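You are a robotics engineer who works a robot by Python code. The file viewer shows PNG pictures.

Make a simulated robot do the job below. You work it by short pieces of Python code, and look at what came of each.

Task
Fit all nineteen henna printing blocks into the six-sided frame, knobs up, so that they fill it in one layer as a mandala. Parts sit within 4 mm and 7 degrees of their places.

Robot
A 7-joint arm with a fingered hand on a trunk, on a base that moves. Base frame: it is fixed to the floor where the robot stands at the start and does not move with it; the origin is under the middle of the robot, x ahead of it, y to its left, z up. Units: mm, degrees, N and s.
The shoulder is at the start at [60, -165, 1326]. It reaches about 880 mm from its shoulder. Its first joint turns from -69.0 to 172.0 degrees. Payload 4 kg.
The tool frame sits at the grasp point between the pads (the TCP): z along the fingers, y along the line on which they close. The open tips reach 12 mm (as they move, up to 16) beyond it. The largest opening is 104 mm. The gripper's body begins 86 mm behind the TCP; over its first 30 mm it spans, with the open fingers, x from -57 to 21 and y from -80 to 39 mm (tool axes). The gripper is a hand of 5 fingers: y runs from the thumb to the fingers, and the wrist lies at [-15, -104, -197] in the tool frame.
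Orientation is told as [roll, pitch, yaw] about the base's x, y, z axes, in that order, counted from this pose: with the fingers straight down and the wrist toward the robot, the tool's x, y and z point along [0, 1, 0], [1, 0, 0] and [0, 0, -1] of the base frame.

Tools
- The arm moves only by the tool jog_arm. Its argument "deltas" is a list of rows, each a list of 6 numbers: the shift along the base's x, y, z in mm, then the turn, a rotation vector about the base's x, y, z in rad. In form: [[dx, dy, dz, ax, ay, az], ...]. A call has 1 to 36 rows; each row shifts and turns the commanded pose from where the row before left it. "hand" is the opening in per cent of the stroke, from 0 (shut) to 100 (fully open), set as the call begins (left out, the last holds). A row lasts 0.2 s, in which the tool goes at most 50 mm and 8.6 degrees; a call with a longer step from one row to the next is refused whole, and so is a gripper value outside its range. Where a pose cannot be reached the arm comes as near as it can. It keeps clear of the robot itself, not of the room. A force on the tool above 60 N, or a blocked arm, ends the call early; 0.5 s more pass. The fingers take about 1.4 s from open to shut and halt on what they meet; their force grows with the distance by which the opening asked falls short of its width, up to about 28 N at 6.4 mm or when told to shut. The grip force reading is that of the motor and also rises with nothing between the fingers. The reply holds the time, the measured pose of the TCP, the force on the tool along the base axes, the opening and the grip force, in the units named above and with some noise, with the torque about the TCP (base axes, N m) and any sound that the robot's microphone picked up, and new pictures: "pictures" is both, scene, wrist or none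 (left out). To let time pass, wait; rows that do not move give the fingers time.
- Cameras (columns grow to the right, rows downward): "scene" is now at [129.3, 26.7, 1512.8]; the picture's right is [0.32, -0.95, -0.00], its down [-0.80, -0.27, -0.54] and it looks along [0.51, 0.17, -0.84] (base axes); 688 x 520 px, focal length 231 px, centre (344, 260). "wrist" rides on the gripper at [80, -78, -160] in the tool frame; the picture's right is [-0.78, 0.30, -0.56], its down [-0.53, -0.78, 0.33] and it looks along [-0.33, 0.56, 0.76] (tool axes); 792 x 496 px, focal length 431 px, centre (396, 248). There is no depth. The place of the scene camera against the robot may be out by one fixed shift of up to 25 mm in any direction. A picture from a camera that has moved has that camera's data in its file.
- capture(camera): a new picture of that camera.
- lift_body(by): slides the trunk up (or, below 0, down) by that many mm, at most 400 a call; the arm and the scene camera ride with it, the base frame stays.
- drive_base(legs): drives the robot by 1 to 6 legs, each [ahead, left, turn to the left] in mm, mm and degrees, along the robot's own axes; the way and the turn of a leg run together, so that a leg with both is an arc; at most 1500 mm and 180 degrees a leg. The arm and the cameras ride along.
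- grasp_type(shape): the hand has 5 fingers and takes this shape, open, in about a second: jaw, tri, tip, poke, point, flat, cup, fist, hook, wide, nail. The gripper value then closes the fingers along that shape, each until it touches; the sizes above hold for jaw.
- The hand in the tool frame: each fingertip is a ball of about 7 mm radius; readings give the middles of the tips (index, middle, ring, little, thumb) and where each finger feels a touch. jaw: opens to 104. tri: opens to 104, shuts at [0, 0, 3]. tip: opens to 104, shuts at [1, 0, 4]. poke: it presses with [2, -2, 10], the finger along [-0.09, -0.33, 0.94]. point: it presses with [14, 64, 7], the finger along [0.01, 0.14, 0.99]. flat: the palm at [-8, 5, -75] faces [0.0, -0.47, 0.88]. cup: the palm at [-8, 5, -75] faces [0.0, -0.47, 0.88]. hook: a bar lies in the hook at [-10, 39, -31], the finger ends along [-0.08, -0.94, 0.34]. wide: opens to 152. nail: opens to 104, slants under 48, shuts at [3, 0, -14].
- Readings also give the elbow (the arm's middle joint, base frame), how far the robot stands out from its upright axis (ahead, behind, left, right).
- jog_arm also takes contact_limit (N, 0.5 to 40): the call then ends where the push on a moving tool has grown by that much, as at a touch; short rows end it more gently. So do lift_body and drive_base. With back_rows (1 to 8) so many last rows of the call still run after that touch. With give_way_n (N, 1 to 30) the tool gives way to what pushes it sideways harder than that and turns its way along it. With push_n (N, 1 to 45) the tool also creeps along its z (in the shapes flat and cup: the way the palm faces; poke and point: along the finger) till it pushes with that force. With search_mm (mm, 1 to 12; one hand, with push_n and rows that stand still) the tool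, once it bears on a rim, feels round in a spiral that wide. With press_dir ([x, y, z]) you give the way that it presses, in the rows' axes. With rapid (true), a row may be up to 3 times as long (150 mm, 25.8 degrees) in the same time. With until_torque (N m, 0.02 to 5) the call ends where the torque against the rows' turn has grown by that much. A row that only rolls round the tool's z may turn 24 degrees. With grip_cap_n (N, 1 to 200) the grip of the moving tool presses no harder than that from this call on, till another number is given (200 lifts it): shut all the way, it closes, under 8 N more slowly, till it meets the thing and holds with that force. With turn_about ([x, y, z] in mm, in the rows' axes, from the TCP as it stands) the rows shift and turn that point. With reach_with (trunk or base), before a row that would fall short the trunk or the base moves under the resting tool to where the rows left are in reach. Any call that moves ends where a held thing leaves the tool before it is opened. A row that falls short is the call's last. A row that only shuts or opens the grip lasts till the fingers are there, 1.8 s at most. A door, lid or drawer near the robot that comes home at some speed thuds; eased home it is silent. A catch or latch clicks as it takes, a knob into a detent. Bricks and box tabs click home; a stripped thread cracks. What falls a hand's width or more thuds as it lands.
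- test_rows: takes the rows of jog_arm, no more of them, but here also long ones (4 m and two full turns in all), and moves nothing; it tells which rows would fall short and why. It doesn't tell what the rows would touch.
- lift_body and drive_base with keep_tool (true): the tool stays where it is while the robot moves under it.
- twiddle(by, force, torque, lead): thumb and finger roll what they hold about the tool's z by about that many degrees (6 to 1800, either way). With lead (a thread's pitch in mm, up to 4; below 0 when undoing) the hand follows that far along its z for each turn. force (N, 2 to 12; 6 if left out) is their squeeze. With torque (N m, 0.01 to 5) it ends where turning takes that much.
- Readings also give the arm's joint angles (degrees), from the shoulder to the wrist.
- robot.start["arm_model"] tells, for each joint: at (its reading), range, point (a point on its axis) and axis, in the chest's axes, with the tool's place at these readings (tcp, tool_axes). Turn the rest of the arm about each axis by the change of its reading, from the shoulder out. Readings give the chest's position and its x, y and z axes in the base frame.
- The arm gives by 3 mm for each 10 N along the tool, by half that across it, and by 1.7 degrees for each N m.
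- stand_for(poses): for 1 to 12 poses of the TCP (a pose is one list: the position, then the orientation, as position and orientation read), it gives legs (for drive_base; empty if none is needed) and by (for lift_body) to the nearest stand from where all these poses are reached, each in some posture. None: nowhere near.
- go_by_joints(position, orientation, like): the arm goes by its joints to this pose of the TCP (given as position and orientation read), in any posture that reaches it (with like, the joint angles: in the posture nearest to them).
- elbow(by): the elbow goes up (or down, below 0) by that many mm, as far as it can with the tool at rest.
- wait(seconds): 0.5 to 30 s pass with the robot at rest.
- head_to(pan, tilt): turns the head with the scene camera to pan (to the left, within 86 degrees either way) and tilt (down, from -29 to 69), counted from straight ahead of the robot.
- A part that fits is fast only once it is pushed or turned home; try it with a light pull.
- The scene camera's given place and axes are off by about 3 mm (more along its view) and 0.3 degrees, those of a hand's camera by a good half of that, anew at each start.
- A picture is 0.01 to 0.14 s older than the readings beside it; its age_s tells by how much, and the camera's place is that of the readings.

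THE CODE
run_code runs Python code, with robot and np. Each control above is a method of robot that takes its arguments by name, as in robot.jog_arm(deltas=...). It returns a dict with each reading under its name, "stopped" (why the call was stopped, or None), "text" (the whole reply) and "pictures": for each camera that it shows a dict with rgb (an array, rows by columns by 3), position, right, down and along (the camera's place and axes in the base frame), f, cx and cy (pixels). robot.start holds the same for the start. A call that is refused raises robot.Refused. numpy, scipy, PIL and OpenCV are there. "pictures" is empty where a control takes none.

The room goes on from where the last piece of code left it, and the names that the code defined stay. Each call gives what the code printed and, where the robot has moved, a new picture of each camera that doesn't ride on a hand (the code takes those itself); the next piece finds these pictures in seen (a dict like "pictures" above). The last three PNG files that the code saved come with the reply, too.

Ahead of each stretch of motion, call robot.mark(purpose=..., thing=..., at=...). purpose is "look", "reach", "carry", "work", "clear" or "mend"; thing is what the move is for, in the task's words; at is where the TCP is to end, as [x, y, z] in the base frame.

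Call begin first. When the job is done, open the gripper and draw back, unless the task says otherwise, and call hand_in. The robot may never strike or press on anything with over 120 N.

Request:
begin()

```text
The code runs in /workdir/runs/start0.
time: 0.0
position: [245.1, 195.2, 981.1]
orientation: [0.0, 0.0, 0.0]
ft_force: [0.7, 1.0, -0.4]
ft_torque: [0.01, 0.01, 0.0]
finger_gap: 103.6
gripper_force: 0.1
shape: jaw
fingertips: [[5.6, 57.2, 2.5], [-10.7, 59.0, 4.4], [-28.3, 59.4, 0.8], [-42.6, 56.9, -19.4], [0.5, -59.7, 1.2]]
joint angles: [6.0, -10.7, -78.3, 116.1, -36.2, -114.7, 59.4]
elbow: [97.8, -79.2, 997.2]
trunk travel left (down, up): [-821.0, 89.0]
robot x, y, heading: [1.5, -0.5, -0.3]
stands out: [321.0, 240.0, 240.0, 240.0]
chest position: [-0.0, 0.4, 1326.7]
chest axes: [[1.0, 0.0, -0.0007], [0.0, 1.0, 0.0001], [0.0007, -0.0001, 1.0]]
head pan, tilt: [18.9, 57.6]
at 0 s; pictures: scene
```

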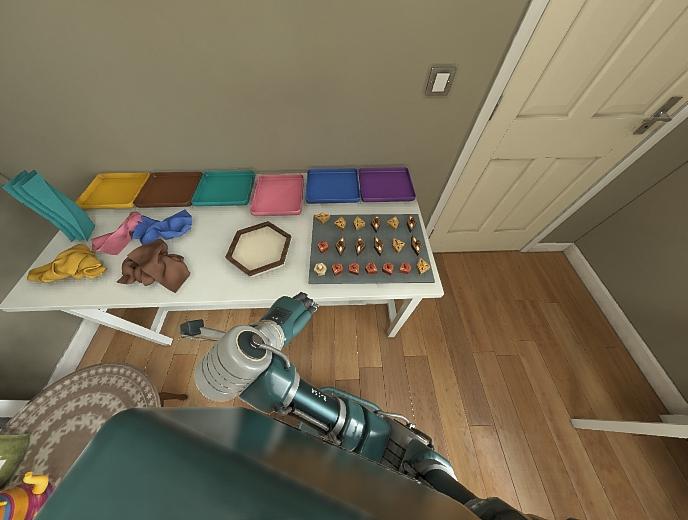

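```python
from PIL import Image
import cv2, json
print({k:(v if k!='pictures' else None) for k,v in robot.start.items() if k not in('text',)})
p=robot.start['pictures']['scene']
print({k:v for k,v in p.items() if k!='rgb'})
im=Image.fromarray(p['rgb'])
im.crop((210,190,450,310)).resize((1440,720),Image.LANCZOS).save('a.png')
```

```text
{'stopped': None, 'time': 0.0, 'position': [245.1, 195.2, 981.1], 'orientation': [0.0, 0.0, 0.0], 'ft_force': [0.7, 1.0, -0.4], 'ft_torque': [0.01, 0.01, 0.0], 'finger_gap': 103.6, 'gripper_force': 0.1, 'shape': 'jaw', 'fingertips': [[5.6, 57.2, 2.5], [-10.7, 59.0, 4.4], [-28.3, 59.4, 0.8], [-42.6, 56.9, -19.4], [0.5, -59.7, 1.2]], 'joint angles': [6.0, -10.7, -78.3, 116.1, -36.2, -114.7, 59.4], 'elbow': [97.8, -79.2, 997.2], 'trunk travel left (down, up)': [-821.0, 89.0], 'robot x, y, heading': [1.5, -0.5, -0.3], 'stands out': [321.0, 240.0, 240.0, 240.0], 'chest position': [-0.0, 0.4, 1326.7], 'chest axes': [[1.0, 0.0, -0.0007], [0.0, 1.0, 0.0001], [0.0007, -0.0001, 1.0]], 'head pan, tilt': [18.9, 57.6], 'pictures': None, 'arm_model': {'at': [6.03, -10.73, -78.34, 116.1, -36.17, -114.67, 59.42], 'range': [[-66.0, 170.0], [-23.0, 147.0], [-147.0, 147.0], [2.0, 144.0], [-164.0, 164.0], [-115.0, 115.0], [-172.0, 172.0]], 'point': [[59.1, -94.9, 0.0], [59.1, -164.9, 0.0], [69.7, -145.9, -99.7], [98.0, -82.4, -328.2], [113.5, 9.5, -281.3], [139.1, 179.8, -148.2], [172.2, 179.8, -192.1]], 'axis': [[0.0, -1.0, 0.0001], [-0.9944, 0.0, -0.1057], [0.1038, 0.186, -0.977], [0.9779, -0.1985, 0.0661], [0.1175, 0.7823, 0.6117], [0.6872, -0.5087, 0.5186], [0.6024, 0.0001, -0.7982]], 'slides': [False, False, False, False, False, False, False], 'tcp': [243.7, 194.8, -345.4], 'tool_axes': [[-0.0001, 1.0, 0.0], [1.0, 0.0001, 0.0007], [0.0007, 0.0, -1.0]]}}
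{'position': array([ 129.3,   26.7, 1512.8]), 'right': array([ 3.247e-01, -9.458e-01, -3.000e-04]), 'down': array([-0.7986, -0.274 , -0.5359]), 'along': array([ 0.5068,  0.1742, -0.8443]), 'f': 231.1, 'cx': 344.0, 'cy': 260.0, 'age_s': 0.026}
at 0 s; pictures: a.png
```

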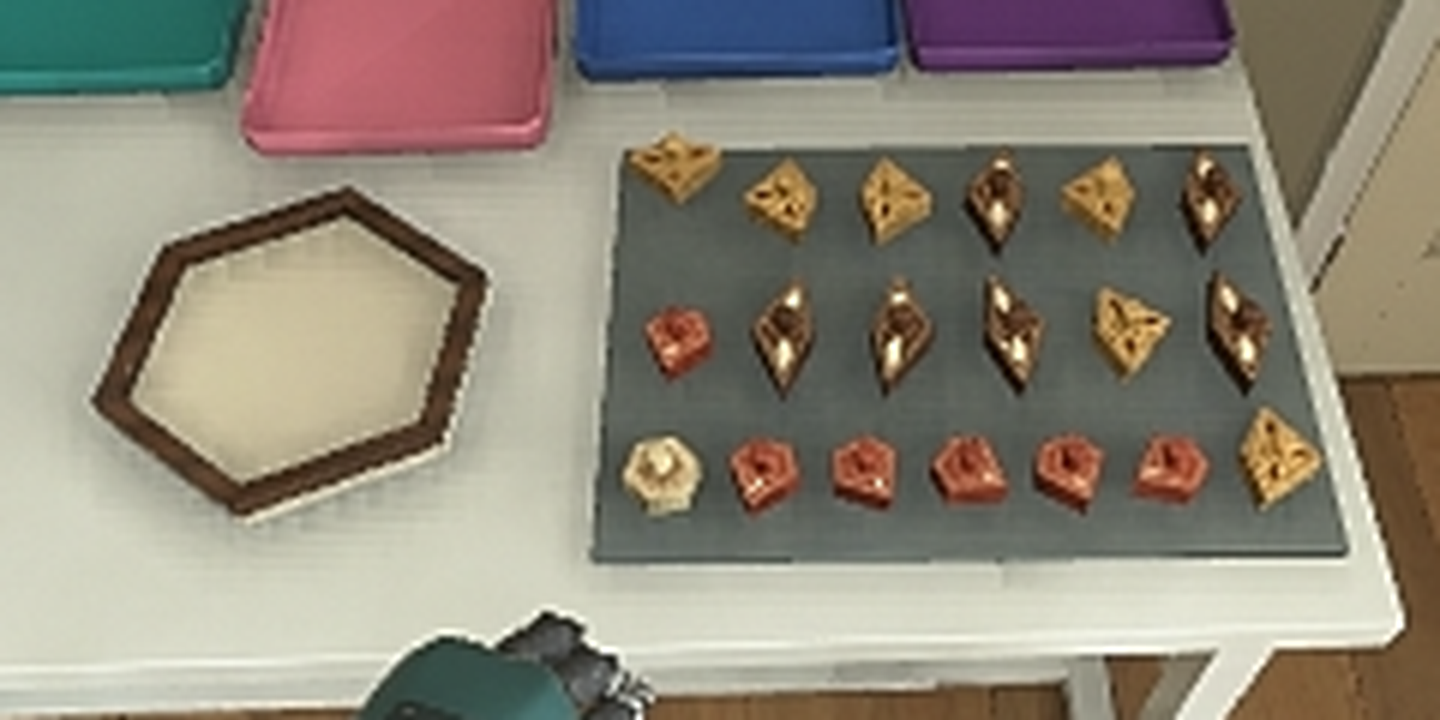

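```python
r=robot.capture(camera='wrist')
print(r['text'])
w0=r['pictures']['wrist']
print({k:v for k,v in w0.items() if k!='rgb'})
Image.fromarray(w0['rgb']).resize((1584,992),Image.LANCZOS).save('a.png')
s0=p
def ray(c,u,v):
    d=c['along']+c['right']*(u-c['cx'])/c['f']+c['down']*(v-c['cy'])/c['f']
    return d/np.linalg.norm(d)
def hit(c,u,v,z):
    d=ray(c,u,v); return c['position']+d*(z-c['position'][2])/d[2]
def proj(c,P):
    P=np.asarray(P,float)-c['position']
    z=P@c['along']
    return np.stack([c['cx']+c['f']*(P@c['right'])/z, c['cy']+c['f']*(P@c['down'])/z],-1)
for z in (700,750,800,850):
    print(z,[hit(s0,u,v,z).round(0) for u,v in [(259,248),(309,283),(434,282),(418,214),(314,215),(443,296)]])
```

```text
taken
{'position': array([ 166.9,  274.1, 1140.4]), 'right': array([ 0.2962, -0.7761,  0.5567]), 'down': array([-0.7766, -0.535 , -0.3327]), 'along': array([ 0.5562, -0.3338, -0.7611]), 'f': 431.2, 'cx': 396.0, 'cy': 248.0, 'age_s': 0.047}
700 [array([556., 561., 700.]), array([472., 289., 700.]), array([ 635., -173.,  700.]), array([977., -55., 700.]), array([811., 412., 700.]), array([ 586., -213.,  700.])]
750 [array([530., 528., 750.]), array([451., 273., 750.]), array([ 604., -161.,  750.]), array([925., -50., 750.]), array([769., 388., 750.]), array([ 558., -198.,  750.])]
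800 [array([504., 495., 800.]), array([430., 257., 800.]), array([ 573., -149.,  800.]), array([873., -45., 800.]), array([727., 364., 800.]), array([ 530., -184.,  800.])]
850 [array([477., 462., 850.]), array([409., 241., 850.]), array([ 542., -136.,  850.]), array([821., -40., 850.]), array([685., 341., 850.]), array([ 502., -169.,  850.])]
at 0 s; pictures: a.png
```

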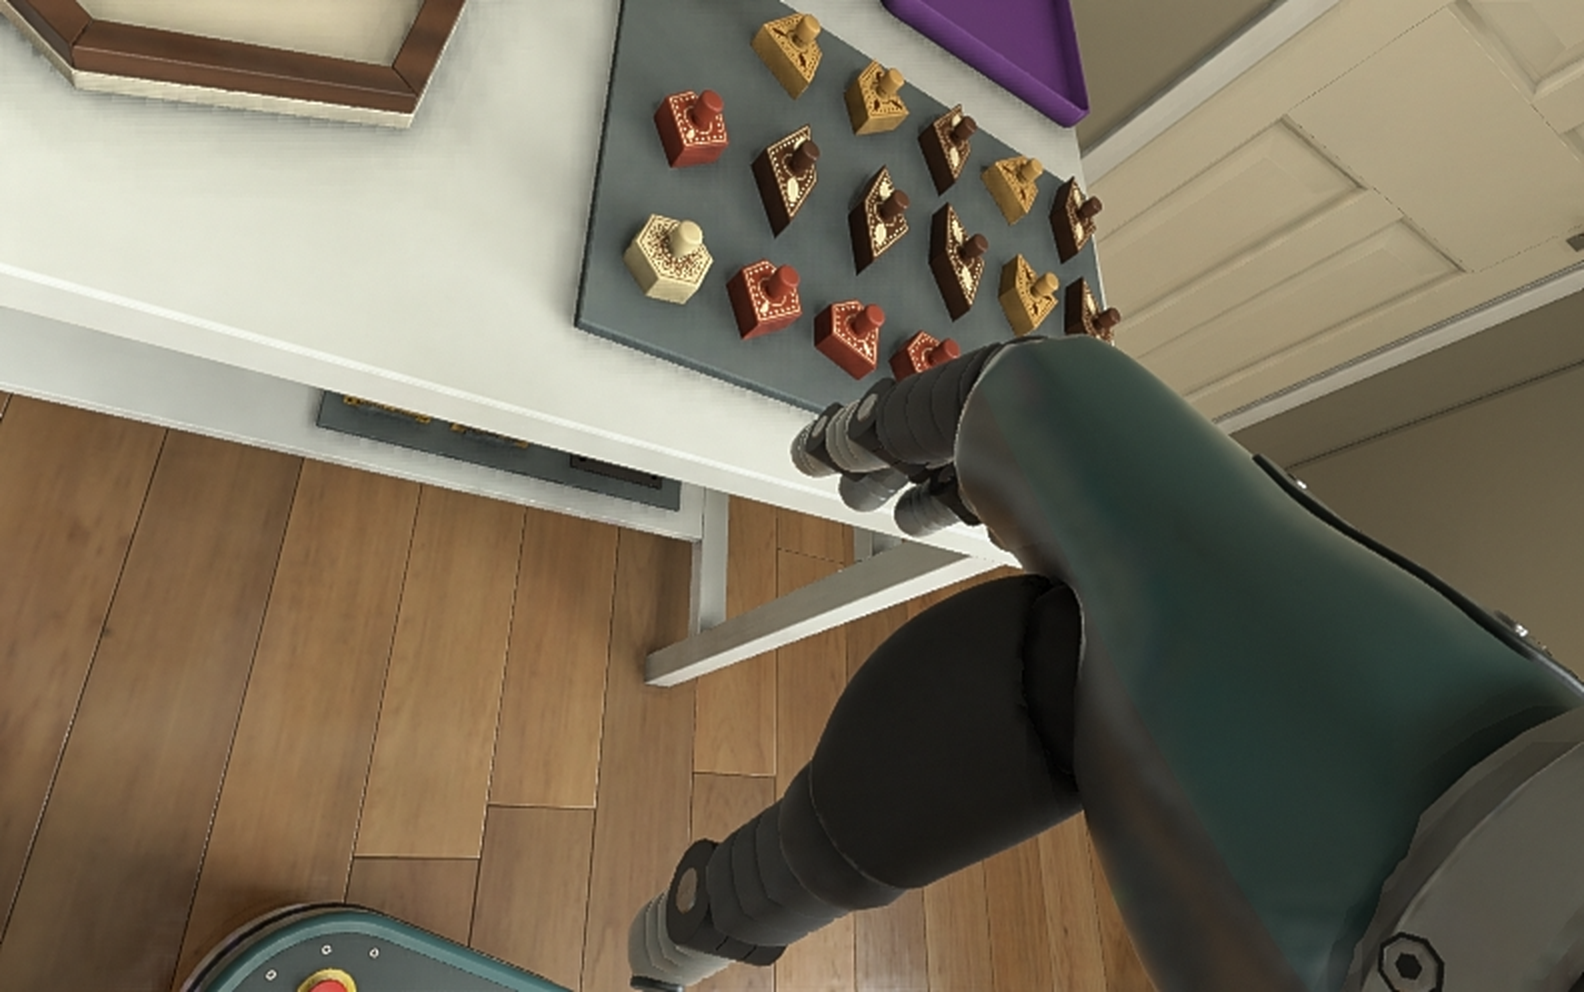

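```python
def tri(obs):
    A=np.zeros((3,3));b=np.zeros(3)
    for c,u,v in obs:
        d=ray(c,u,v);M=np.eye(3)-np.outer(d,d);A+=M;b+=M@c['position']
    P=np.linalg.solve(A,b)
    return P,[ (proj(c,P)-[u,v]).round(1) for c,u,v in obs]
def sc(u,v): return (s0,210+u/6,190+v/6)
def wc(u,v): return (w0,u/2,v/2)
print(tri([sc(592,556),wc(577,324)]))
print(tri([sc(662,457),wc(687,232)]))
print(tri([sc(445,440),wc(418,97)]))
print(tri([sc(237,512),wc(75,50)]))
print(tri([sc(247,522),wc(78,88)]))
Image.fromarray(w0['rgb']).crop((280,0,580,210)).resize((1500,1050),Image.LANCZOS).save('a.png')
```

```text
(array([432.68517583, 260.4345085 , 793.47449393]), [array([0.1, 0.1]), array([ 0. , -0.6])])
(array([493.47537547, 239.90501426, 824.83634873]), [array([-0.3, -0.6]), array([0.3, 2.3])])
(array([467.02054844, 368.38651915, 815.2490371 ]), [array([-0.3, -0.4]), array([0.9, 2.1])])
(array([379.99431088, 450.4014526 , 825.58649577]), [array([0.1, 0. ]), array([-0.2, -0.4])])
(array([384.88911327, 455.67354774, 799.81253749]), [array([0.4, 0.3]), array([-1.5, -2.4])])
at 0 s; pictures: a.png
```

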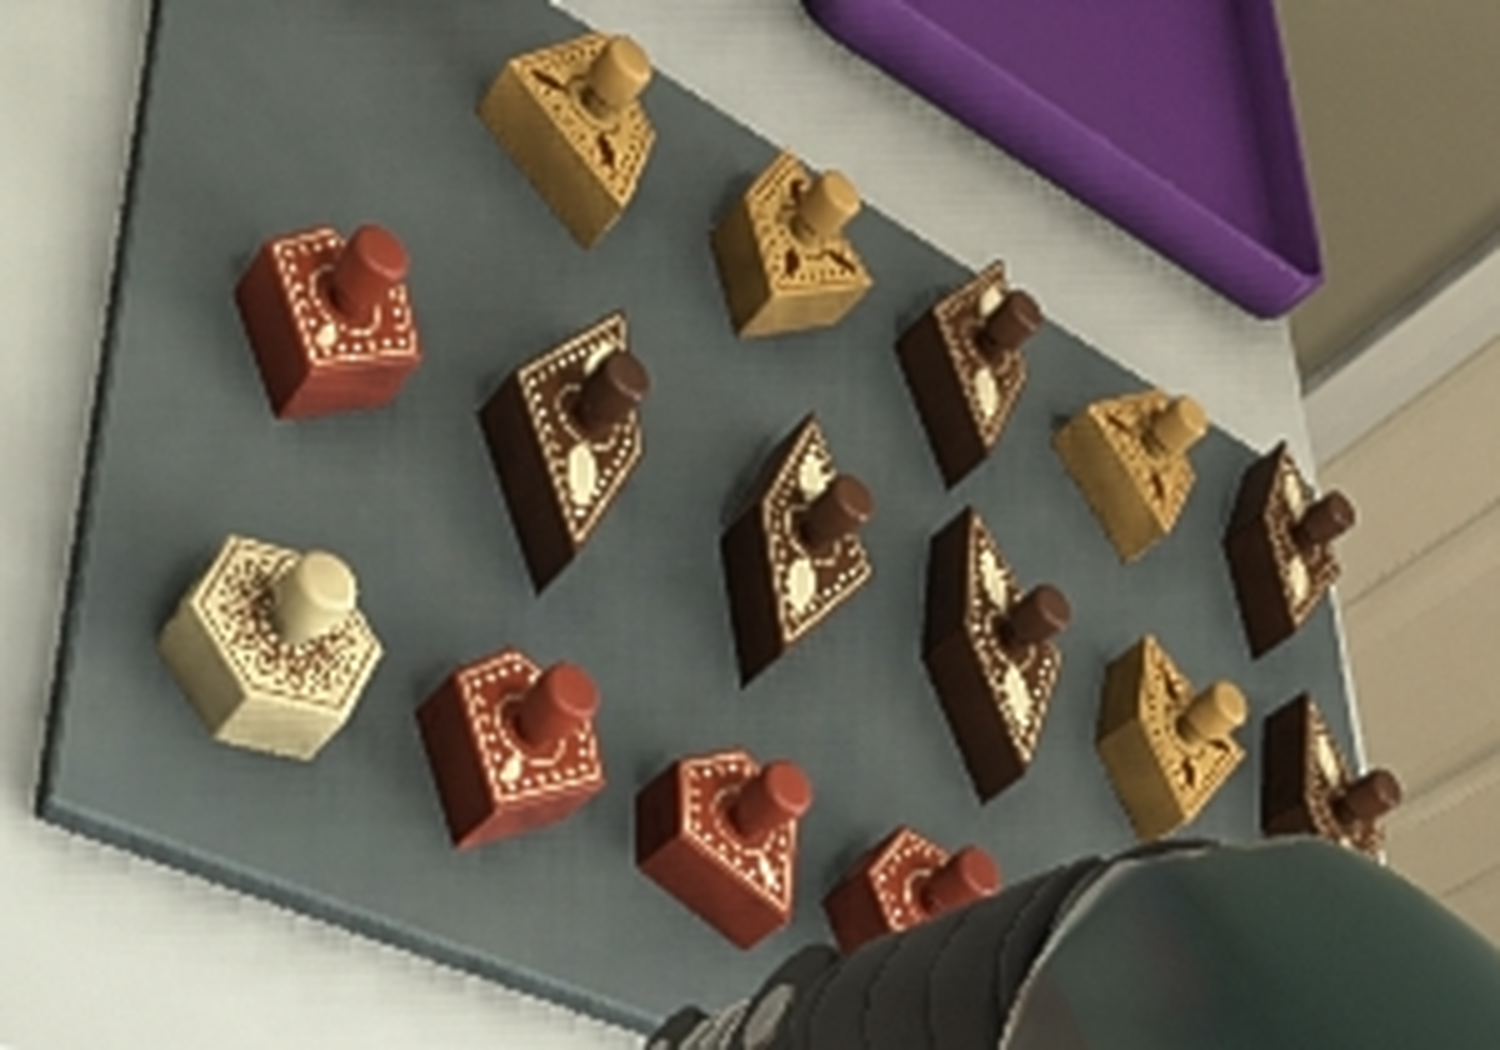

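```python
def topview(c,z,cen,half,scale=4,ang=0.0,interp=cv2.INTER_CUBIC):
    # picture up = direction ang, picture right = its right
    n=np.array([np.cos(ang),np.sin(ang),0]);t=np.array([np.sin(ang),-np.cos(ang),0])
    hw,hh=half if hasattr(half,'__len__') else (half,half)
    us=(np.arange(int(2*hw*scale))+.5)/scale-hw; vs=hh-(np.arange(int(2*hh*scale))+.5)/scale
    U,V=np.meshgrid(us,vs)
    P=np.array([cen[0],cen[1],z])+U[...,None]*t+V[...,None]*n
    uv=proj(c,P).astype(np.float32)-0.5
    return cv2.remap(c['rgb'],uv[...,0],uv[...,1],interp)
A0=np.radians(19)
Image.fromarray(topview(w0,815,(650,110),(230,170),3.5,A0)).save('a.png')
Image.fromarray(topview(s0,815,(590,230),(400,190),2,A0)).save('b.png')
def w5(u,v,z): return hit(w0,280+u/5,v/5,z)
for nm,pts in dict(hexa=[(229,535),(187,604),(246,694),(338,727),(383,652)],
  pent=[(270,235),(307,365),(421,362),(335,227)],pent2=[(457,668),(497,805),(604,784),(512,648)],pent3=[(679,757),(679,842),(787,925),(745,747)],
  rh=[(514,368),(575,553),(646,457),(624,310)],rh2=[(757,497),(783,648),(873,573),(812,413)],
  kite=[(509,62),(622,213),(657,137),(592,30)],kite2=[(745,197),(772,293),(872,283),(785,150)]).items():
    P=np.array([w5(u,v,815) for u,v in pts])[:,:2]
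    d=np.roll(P,-1,0)-P
    a=np.degrees(np.arctan2(d[:,1],d[:,0]))
    print(nm,np.linalg.norm(d,axis=1).round(1),(180-(a-np.roll(a,1))%360).round(0))
```

```text
hexa [22.4 21.  20.5 24.9 38.5] [ 90. 119. 130. 114.  88.]
pent [33.5 32.6 35.8 19.7] [109.  78.  80.  92.]
pent2 [32.8 31.9 35.8 17.9] [111.  78.  78.  93.]
pent3 [23.2 32.4 46.3 22.2] [120. 109.  57.  74.]
rh [49.7 44.6 44.7 49. ] [119.  48. 145.  48.]
rh2 [44.7 49.7 48.  43.5] [145.  48. 119.  49.]
kite [46.  37.  33.  39.6] [ 92.  67. 123.  79.]
kite2 [31.3 45.2 43.8 31.9] [137.  69.  83.  71.]
at 0 s; pictures: a.png, b.png
```

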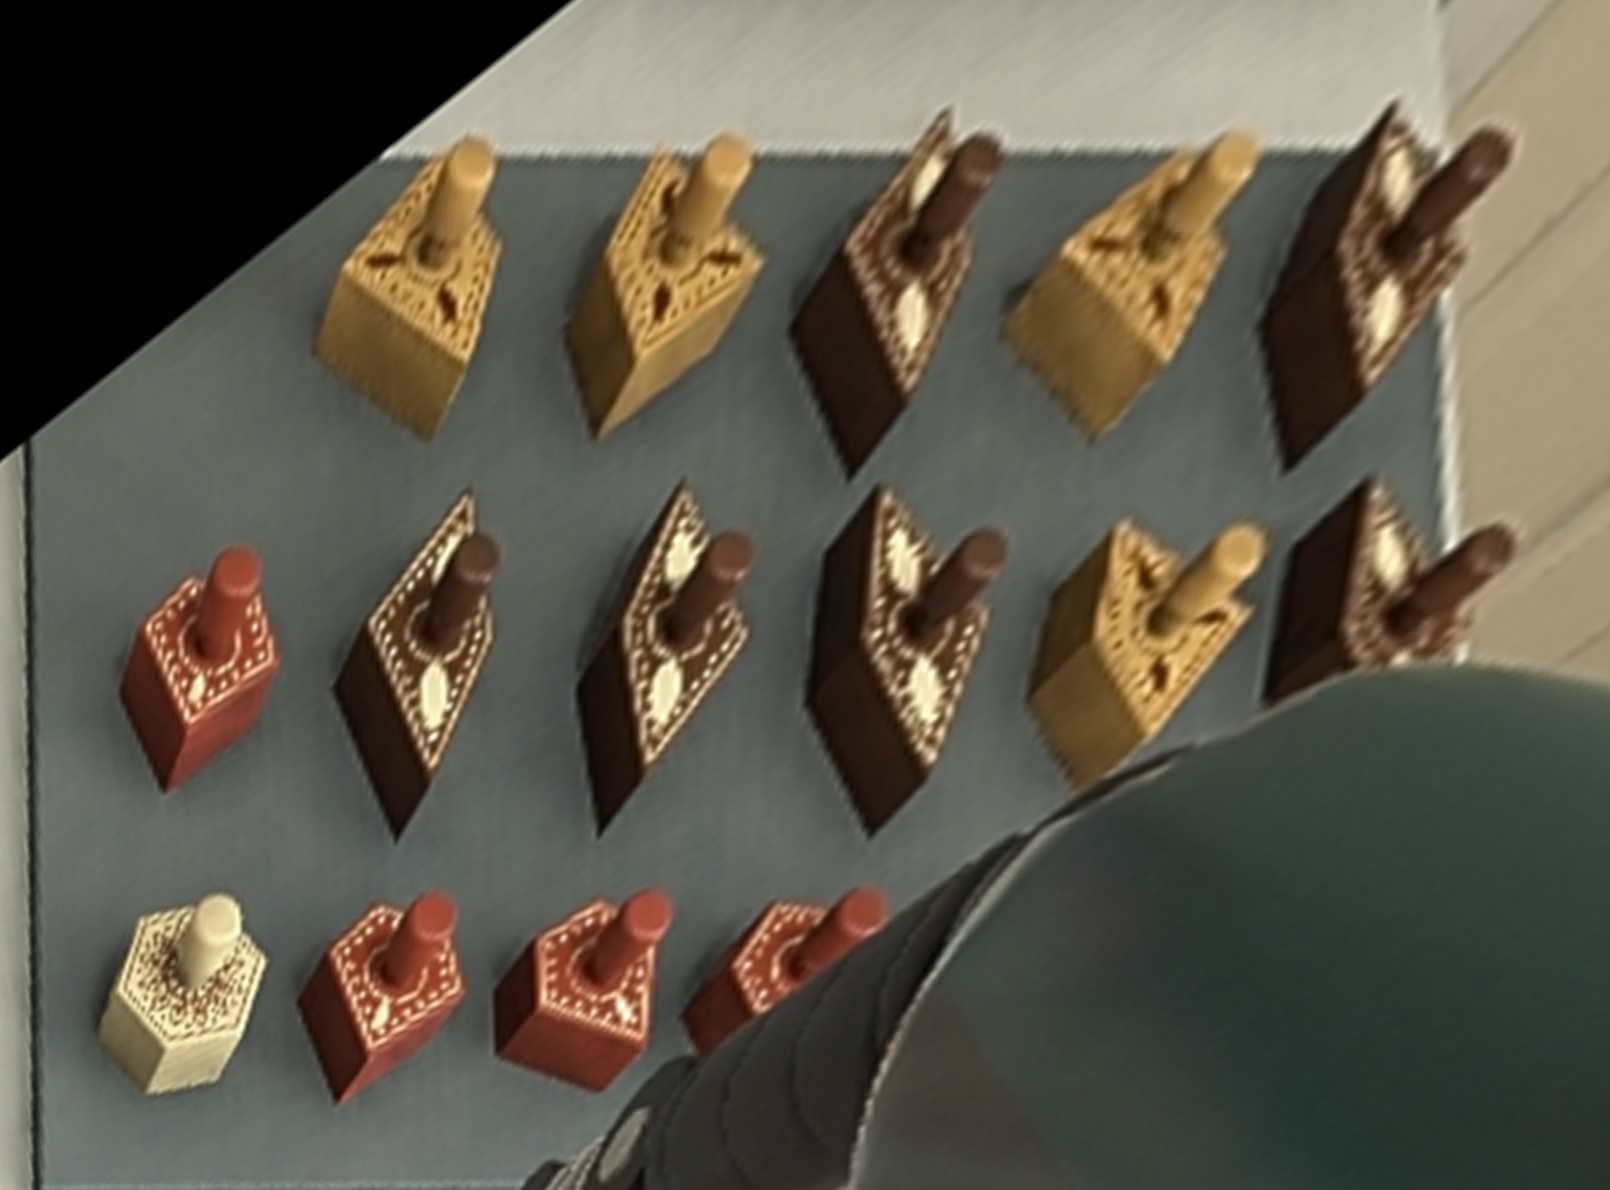

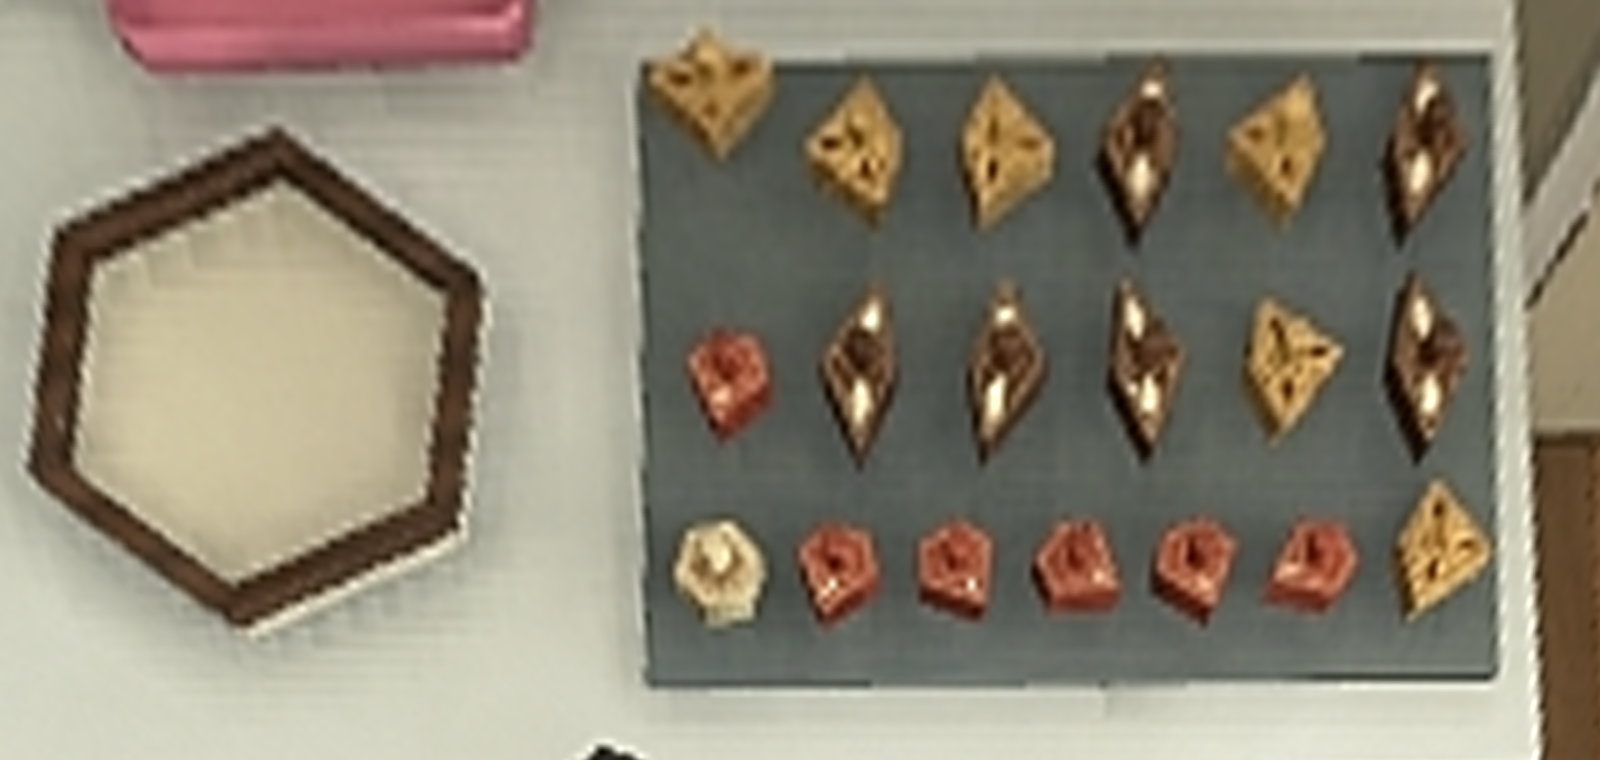

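```python
from scipy.spatial.transform import Rotation as Rot
from scipy.optimize import least_squares, minimize
am=robot.start['arm_model']
Q0=np.array(am['at']);RNG=np.array(am['range']);PT=np.array(am['point']);AX=np.array(am['axis']);AX/=np.linalg.norm(AX,axis=1)[:,None]
TCP0=np.array(am['tcp']);TA0=np.array(am['tool_axes']).T
def rodr(a,th):
    K=np.array([[0,-a[2],a[1]],[a[2],0,-a[0]],[-a[1],a[0],0]])
    return np.eye(3)+np.sin(th)*K+(1-np.cos(th))*K@K
def fk(q,full=False):
    R=np.eye(3);t=np.zeros(3);pts=[];axs=[]
    for i in range(7):
        pts.append(R@PT[i]+t);axs.append(R@AX[i])
        Ri=rodr(AX[i],np.radians(q[i]-Q0[i]));ti=PT[i]-Ri@PT[i]
        t=R@ti+t;R=R@Ri
    if full: return R@TCP0+t,R@TA0,np.array(pts),np.array(axs)
    return R@TCP0+t,R@TA0
RB=np.array([[0,1,0],[1,0,0],[0,0,-1.]]).T
def Rtool(o): return Rot.from_euler('xyz',o,degrees=True).as_matrix()@RB
MID=RNG.mean(1);HALF=(RNG[:,1]-RNG[:,0])/2
def ik(P,R,q,it=60,center=0.3):
    q=np.array(q,float)
    for k in range(it):
        p,Rc,pts,axs=fk(q,True)
        e=np.r_[(P-p)/300,Rot.from_matrix(R@Rc.T).as_rotvec()]
        J=np.vstack([np.cross(axs,p-pts).T/300,axs.T])
        Ji=J.T@np.linalg.inv(J@J.T+1e-3*np.eye(6))
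        g=-((q-MID)/HALF)**5*(center if k<it-10 else 0)
        N=np.eye(7)-np.linalg.pinv(J)@J
        dq=Ji@e+N@g
        dq*=min(1,0.3/max(1e-9,np.abs(dq).max()))
        q=np.clip(q+np.degrees(dq),RNG[:,0],RNG[:,1])
    p,Rc,pts,axs=fk(q,True)
    err=np.linalg.norm(P-p)+100*np.linalg.norm(Rot.from_matrix(R@Rc.T).as_rotvec())
    return q,err,pts
# table coords (n ahead, t left) of the work
work=dict(frame=(637,304),m1=(545,70),m2=(545,-290),m3=(770,70),m4=(770,-285))
import time
t0=time.time()
for (bn,bt,cz) in [(140,200,1326),(140,200,1250),(140,130,1250),(140,270,1250)]:
    print('stand',bn,bt,cz)
    for nm,(n_,t_) in work.items():
        P=np.array([n_-bn,t_-bt,835-cz]);out={}
        qc,e,_=ik(P,Rtool([0,0,20]),[30,30,-30,80,0,-30,0])
        for sg in (1,-1):
            q=qc
            for y in range(20,20+sg*141,sg*20):
                q,e,pts=ik(P,Rtool([0,0,y]),q,30)
                out[y]=int(min((q-RNG[:,0]).min(),(RNG[:,1]-q).min())) if e<2 else -1
        print(' ',nm,[f'{y}:{out[y]}' for y in sorted(out)],qc.round())
print(time.time()-t0)
```

```text
stand 140 200 1326
  frame ['-120:-1', '-100:-1', '-80:3', '-60:8', '-40:15', '-20:22', '0:28', '20:34', '40:39', '60:41', '80:40', '100:35', '120:28', '140:20', '160:4'] [ 26.  10. -57.  88.   4. -65.  40.]
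  m1 ['-120:1', '-100:7', '-80:13', '-60:21', '-40:30', '-20:28', '0:27', '20:28', '40:32', '60:37', '80:44', '100:51', '120:41', '140:33', '160:28'] [ -4.  40. -32. 115.  16. -54.  25.]
  m2 ['-120:23', '-100:28', '-80:35', '-60:45', '-40:48', '-20:45', '0:43', '20:49', '40:53', '60:39', '80:29', '100:21', '120:16', '140:6', '160:-1'] [-17.  62.  -1.  78.  97. -38. -51.]
  m3 ['-120:-1', '-100:11', '-80:21', '-60:28', '-40:34', '-20:40', '0:45', '20:48', '40:51', '60:47', '80:32', '100:-1', '120:-1', '140:-1', '160:-1'] [ 33.  25. -40.  71.  35. -49.   6.]
  m4 ['-120:-1', '-100:-1', '-80:25', '-60:39', '-40:44', '-20:41', '0:30', '20:-1', '40:-1', '60:-1', '80:-1', '100:-1', '120:-1', '140:-1', '160:-1'] [ 48.  38. -27.  20.  84. -51. -68.]
stand 140 200 1250
  frame ['-120:-1', '-100:-1', '-80:-1', '-60:2', '-40:8', '-20:16', '0:27', '20:36', '40:42', '60:44', '80:43', '100:39', '120:34', '140:27', '160:19'] [ 32.  12. -58.  98.   9. -76.  41.]
  m1 ['-120:-1', '-100:1', '-80:7', '-60:14', '-40:18', '-20:17', '0:15', '20:17', '40:21', '60:27', '80:34', '100:40', '120:38', '140:31', '160:25'] [  2.  46. -32. 126.  22. -64.  30.]
  m2 ['-120:13', '-100:22', '-80:35', '-60:38', '-40:38', '-20:41', '0:47', '20:25', '40:24', '60:45', '80:30', '100:20', '120:15', '140:12', '160:3'] [ 14.  91. -55.  88. 138. -20. -63.]
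  m3 ['-120:5', '-100:7', '-80:10', '-60:16', '-40:26', '-20:38', '0:49', '20:54', '40:56', '60:54', '80:43', '100:30', '120:-1', '140:-1', '160:-1'] [ 37.  30. -41.  82.  38. -59.  11.]
  m4 ['-120:-1', '-100:25', '-80:36', '-60:46', '-40:57', '-20:56', '0:48', '20:32', '40:-1', '60:-1', '80:-1', '100:-1', '120:-1', '140:-1', '160:-1'] [ 48.  45. -30.  34.  82. -56. -54.]
stand 140 130 1250
  frame ['-120:-1', '-100:-1', '-80:-1', '-60:3', '-40:8', '-20:16', '0:22', '20:28', '40:32', '60:34', '80:33', '100:29', '120:23', '140:14', '160:-1'] [ 39.   4. -68.  89.  10. -76.  50.]
  m1 ['-120:-1', '-100:-1', '-80:3', '-60:10', '-40:18', '-20:20', '0:18', '20:18', '40:21', '60:26', '80:32', '100:39', '120:41', '140:33', '160:27'] [  6.  34. -39. 126.  13. -73.  31.]
  m2 ['-120:7', '-100:12', '-80:23', '-60:30', '-40:29', '-20:31', '0:36', '20:43', '40:35', '60:47', '80:38', '100:27', '120:20', '140:16', '160:15'] [ -1.  91. -40. 101. 101. -13. -24.]
  m3 ['-120:-1', '-100:9', '-80:9', '-60:15', '-40:24', '-20:34', '0:44', '20:47', '40:50', '60:49', '80:44', '100:32', '120:-1', '140:-1', '160:-1'] [ 38.  23. -44.  81.  30. -61.  17.]
  m4 ['-120:-1', '-100:21', '-80:28', '-60:38', '-40:50', '-20:62', '0:62', '20:52', '40:35', '60:-1', '80:-1', '100:-1', '120:-1', '140:-1', '160:-1'] [ 41.  48. -35.  55.  78. -51. -35.]
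stand 140 270 1250
  frame ['-120:-1', '-100:-1', '-80:0', '-60:6', '-40:12', '-20:18', '0:29', '20:39', '40:41', '60:46', '80:52', '100:48', '120:38', '140:29', '160:21'] [ 26.  19. -50. 105.  12. -75.  34.]
  m1 ['-120:0', '-100:5', '-80:11', '-60:15', '-40:17', '-20:16', '0:16', '20:19', '40:24', '60:31', '80:38', '100:44', '120:34', '140:27', '160:23'] [ -4.  58. -25. 124.  32. -53.  27.]
  m2 ['-120:26', '-100:22', '-80:28', '-60:40', '-40:49', '-20:47', '0:46', '20:51', '40:41', '60:29', '80:19', '100:10', '120:-1', '140:-1', '160:-1'] [-19.  65.  13.  72. 101. -52. -56.]
  m3 ['-120:9', '-100:8', '-80:12', '-60:19', '-40:30', '-20:42', '0:53', '20:60', '40:60', '60:51', '80:39', '100:19', '120:-1', '140:-1', '160:-1'] [ 36.  37. -39.  80.  46. -55.   3.]
  m4 ['-120:-1', '-100:-1', '-80:27', '-60:40', '-40:43', '-20:38', '0:20', '20:-1', '40:-1', '60:-1', '80:-1', '100:-1', '120:-1', '140:-1', '160:-1'] [ 55.  44. -31.  19.  86. -59. -68.]
9.540248394012451
at 0 s; pictures: none, as the robot has not moved
```

```python
print([hit(s0,u,v,0).round() for u,v in [(160,400),(170,343),(390,335)]])
robot.mark(purpose='reach',thing='henna printing blocks',at=[263,465,981])
r=robot.drive_base(legs=[[127,183,19]])
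print(r['text'])
r=robot.head_to(pan=-5,tilt=60)
print(r['text'])
s1=r['pictures']['scene']
w1=robot.capture(camera='wrist')['pictures']['wrist']
print({k:v for k,v in w1.items() if k!='rgb'})
Image.fromarray(w1['rgb']).resize((1584,992),Image.LANCZOS).save('a.png')
```

```text
[array([-176., 1012.,    0.]), array([  94., 1177.,    0.]), array([ 593., -126.,    0.])]
time: 2.1
position: [264.4, 465.0, 980.5]
orientation: [0.0, 0.2, 18.7]
ft_force: [0.6, 0.0, -0.7]
ft_torque: [0.01, -0.03, 0.06]
finger_gap: 103.6
gripper_force: 0.1
shape: jaw
fingertips: [[5.6, 57.2, 2.5], [-10.7, 59.0, 4.4], [-28.3, 59.4, 0.8], [-42.6, 56.9, -19.4], [0.5, -59.7, 1.2]]
joint angles: [6.0, -10.7, -78.3, 116.1, -36.1, -114.7, 59.4]
elbow: [214.3, 153.6, 997.5]
trunk travel left (down, up): [-821.0, 89.0]
robot x, y, heading: [93.0, 202.0, 18.6]
stands out: [322.0, 240.0, 240.0, 240.0]
chest position: [95.0, 202.9, 1327.4]
chest axes: [[0.9473, 0.3205, -0.0009], [-0.3205, 0.9473, -0.0003], [0.0007, 0.0005, 1.0]]
head pan, tilt: [18.9, 57.6]
time: 3.4
position: [264.3, 465.0, 980.7]
orientation: [0.0, 0.2, 18.7]
ft_force: [-0.2, -0.8, 0.4]
ft_torque: [0.0, 0.01, -0.02]
finger_gap: 103.6
gripper_force: 0.0
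shape: jaw
fingertips: [[5.6, 57.2, 2.5], [-10.7, 59.0, 4.4], [-28.3, 59.4, 0.8], [-42.6, 56.9, -19.4], [0.5, -59.7, 1.2]]
joint angles: [6.0, -10.7, -78.3, 116.1, -36.1, -114.7, 59.4]
elbow: [214.3, 153.6, 997.5]
trunk travel left (down, up): [-821.0, 89.0]
robot x, y, heading: [93.1, 202.5, 18.6]
stands out: [321.0, 240.0, 240.0, 240.0]
chest position: [95.1, 202.7, 1327.4]
chest axes: [[0.9472, 0.3206, -0.0007], [-0.3206, 0.9472, 0.0001], [0.0007, 0.0001, 1.0]]
head pan, tilt: [-4.9, 60.0]
{'position': array([ 166.2,  514.9, 1141.7]), 'right': array([ 0.5299, -0.6396,  0.5568]), 'down': array([-0.5649, -0.7559, -0.3309]), 'along': array([ 0.6325, -0.1392, -0.7619]), 'f': 431.2, 'cx': 396.0, 'cy': 248.0, 'age_s': 0.037}
at 3 s; pictures: scene, a.png
```

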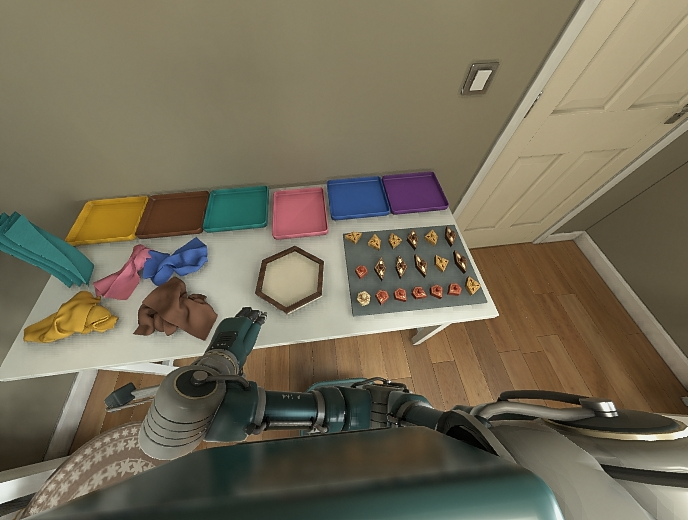

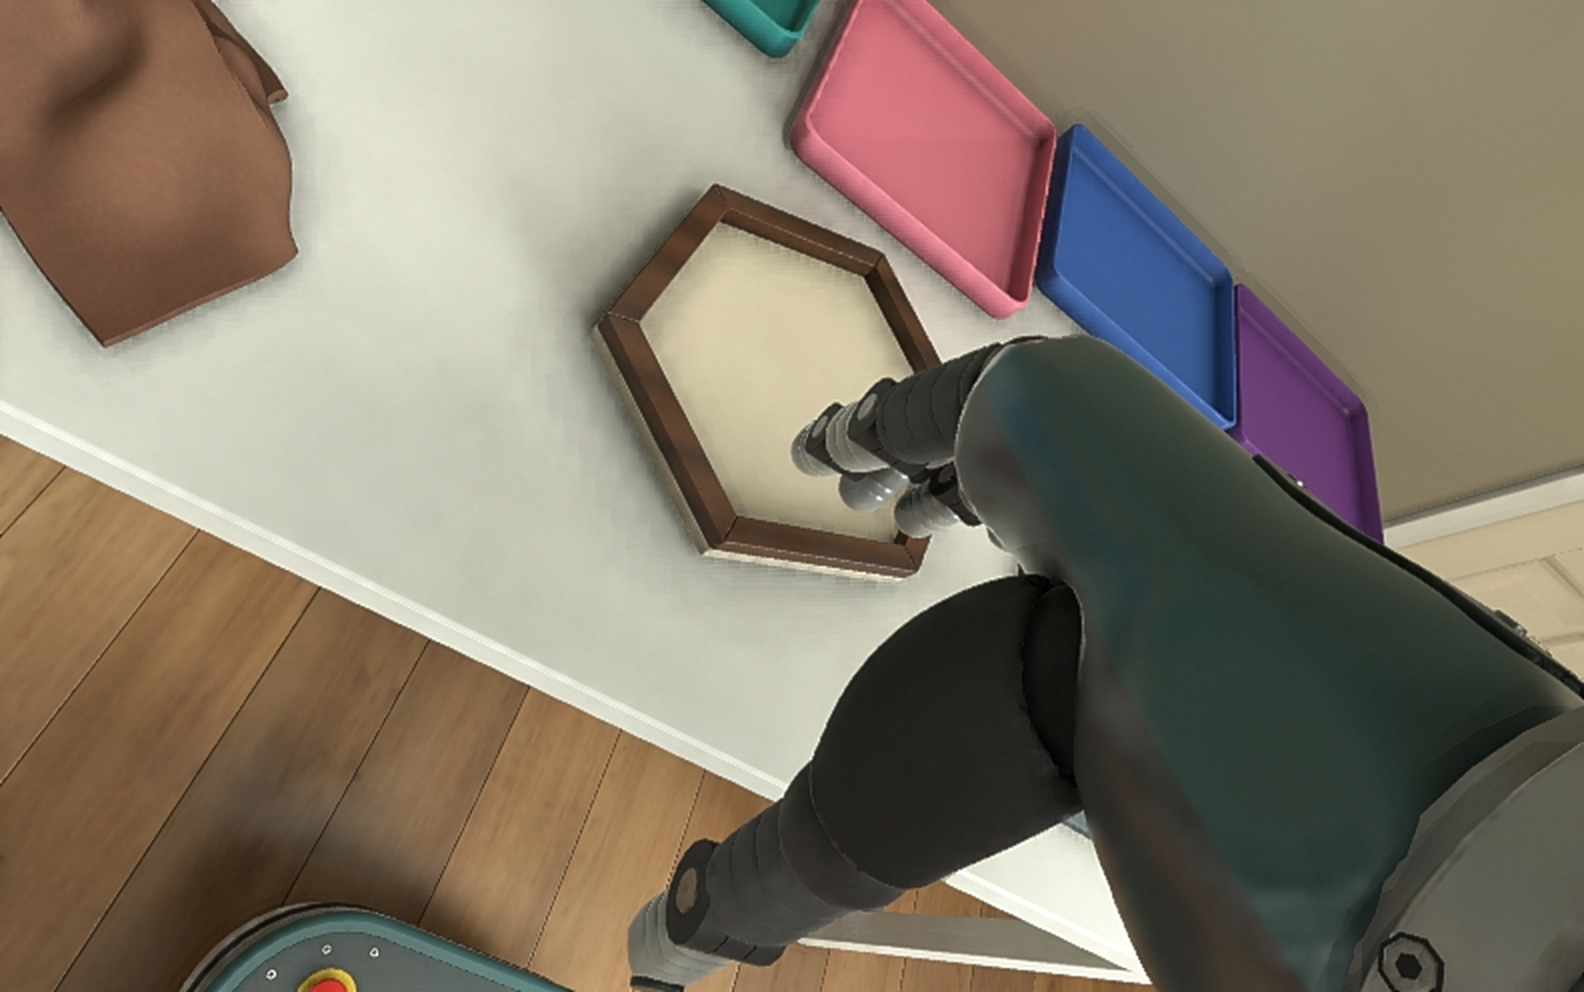

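```python
cs=[robot.capture(camera='wrist') for i in range(6)]
print(cs[0].keys())
for c in cs:
    c=c['pictures']['wrist'];print(c['position'],c['along'],c['right'],c['age_s'])
ims=np.array([c['pictures']['wrist']['rgb'] for c in cs]).astype(float)
print(ims.std(0).mean())
print(tri([wc(75,50),(w1,707/2,543/2)]),tri([wc(418,97),(w1,918/2,568/2)]))
print(tri([wc(78,88),(w1,703/2,555/2)]),tri([wc(410,128),(w1,900/2,581/2)]))
Image.fromarray(ims.mean(0).astype(np.uint8)).crop((280,80,500,300)).resize((1320,1320),Image.LANCZOS).save('a.png')
Image.fromarray(w0['rgb']).crop((0,0,260,80)).resize((1560,480),Image.LANCZOS).save('b.png')
```

```text
dict_keys(['stopped', 'text', 'taken', 'pictures'])
[ 166.2  514.9 1141.7] [ 0.6325 -0.1392 -0.7619] [ 0.5299 -0.6396  0.5568] 0.037
[ 166.2  514.9 1141.7] [ 0.6325 -0.1392 -0.7619] [ 0.5299 -0.6396  0.5568] 0.037
[ 166.2  514.9 1141.7] [ 0.6325 -0.1392 -0.7619] [ 0.5299 -0.6396  0.5568] 0.037
[ 166.2  514.9 1141.7] [ 0.6325 -0.1392 -0.7619] [ 0.5299 -0.6396  0.5568] 0.037
[ 166.2  514.9 1141.7] [ 0.6325 -0.1392 -0.7619] [ 0.5299 -0.6396  0.5568] 0.037
[ 166.2  514.9 1141.7] [ 0.6325 -0.1392 -0.7619] [ 0.5299 -0.6396  0.5568] 0.037
5.1313749526258725
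(array([396.91092818, 466.02517788, 795.83017774]), [array([-2. ,  2.6]), array([ 2. , -1.7])]) (array([481.38415445, 373.83800063, 803.12410514]), [array([ 0.8, -1.2]), array([-0.9,  0.7])])
(array([394.18238769, 461.97962304, 784.69377577]), [array([ 0.5, -0.6]), array([-0.4,  0.4])]) (array([478.13174399, 371.70008033, 787.19928999]), [array([ 1.2, -1.8]), array([-1.4,  1.2])])
at 3 s; pictures: a.png, b.png
```

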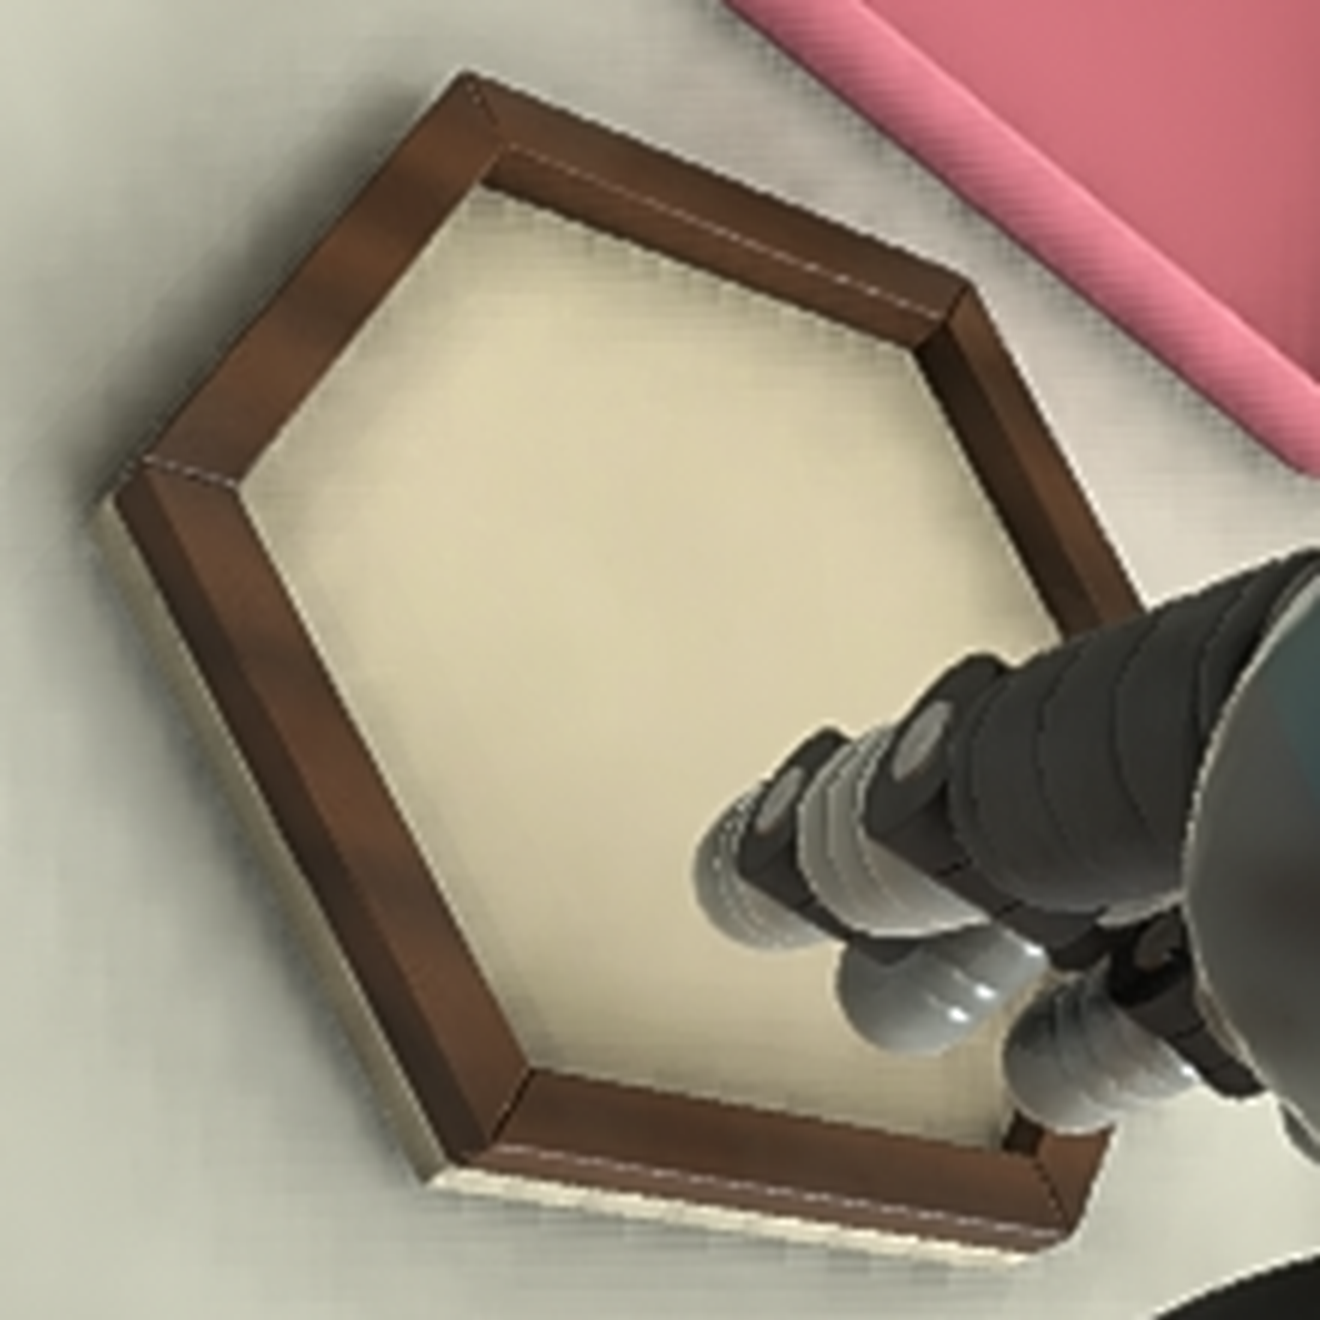

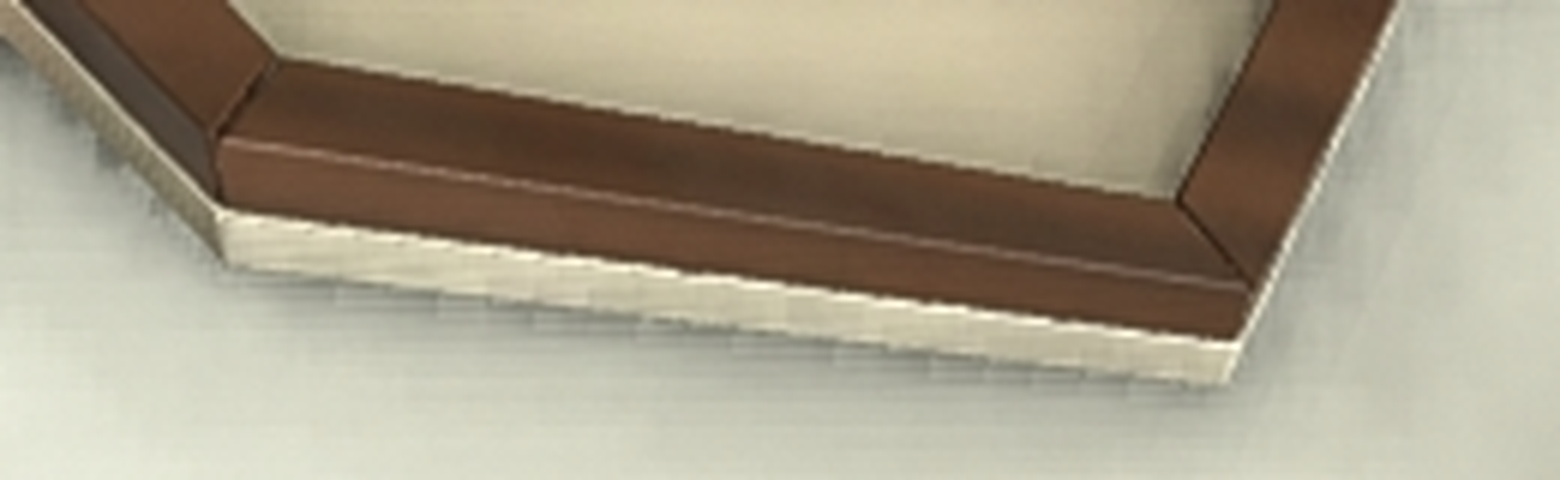

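```python
w1=dict(w1);w1['rgb']=ims.mean(0).astype(np.float32)
def avgcap(cam,n=8):
    cs=[robot.capture(camera=cam)['pictures'][cam] for i in range(n)]
    c=dict(cs[-1]);c['rgb']=np.mean([x['rgb'].astype(np.float32) for x in cs],0);return c
s1=avgcap('scene',10)
def u8(a): return np.clip(a,0,255).astype(np.uint8)
# corner k at angle th+60k ; k=0 far corner
def hexpt(x,k,R,z): 
    a=np.radians(x[2]+60*k);return np.array([x[0]+R*np.cos(a),x[1]+R*np.sin(a),z])
a1=lambda u,v:(w1,280+u/6,80+v/6); a0=lambda u,v:(w0,u/6,v/6)
# x: cx,cy,th,Rin,Rout,ztab,zfloor,ztop
ob=[(a1(966,281),0,4,7),(a1(940,320),0,3,7),(a1(913,350),0,3,6),(a1(470,70),1,4,7),(a1(508,143),1,3,7),(a1(142,458),2,4,7),(a1(238,487),2,3,7),(a1(113,497),2,4,6),(a1(90,522),2,4,5),
(a1(483,1148),3,4,7),(a1(532,1067),3,3,7),(a1(447,1163),3,4,6),(a1(422,1184),3,4,5),(a1(1076,1234),4,4,7),(a1(1035,1156),4,3,7),(a1(1050,1250),4,4,6),
(a0(216,134),3,4,7),(a0(277,57),3,3,7),(a0(220,206),3,4,6),(a0(225,265),3,4,5),(a0(1255,289),4,4,7),(a0(1180,201),4,3,7),(a0(1240,343),4,4,6),(a0(1228,384),4,4,5)]
def res(x): return np.concatenate([proj(o[0],hexpt(x,k,x[ri],x[zi]))-o[1:] for o,k,ri,zi in ob])
s=least_squares(res,[504,495,13,100,120,785,792,802]);FR=s.x;print(FR.round(2),np.abs(s.fun).max(),s.fun.std())
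Image.fromarray(u8(s1['rgb'])).crop((245,215,495,325)).resize((1750,770),Image.LANCZOS).save('a.png')
Image.fromarray(u8(topview(s1,805,(620,180),(400,190),2,A0))).save('b.png')
```

```text
[514.14 490.51  12.95 106.65 123.17 783.81 794.54 805.85] 2.7213872310997544 0.6799054106213557
at 3 s; pictures: a.png, b.png
```

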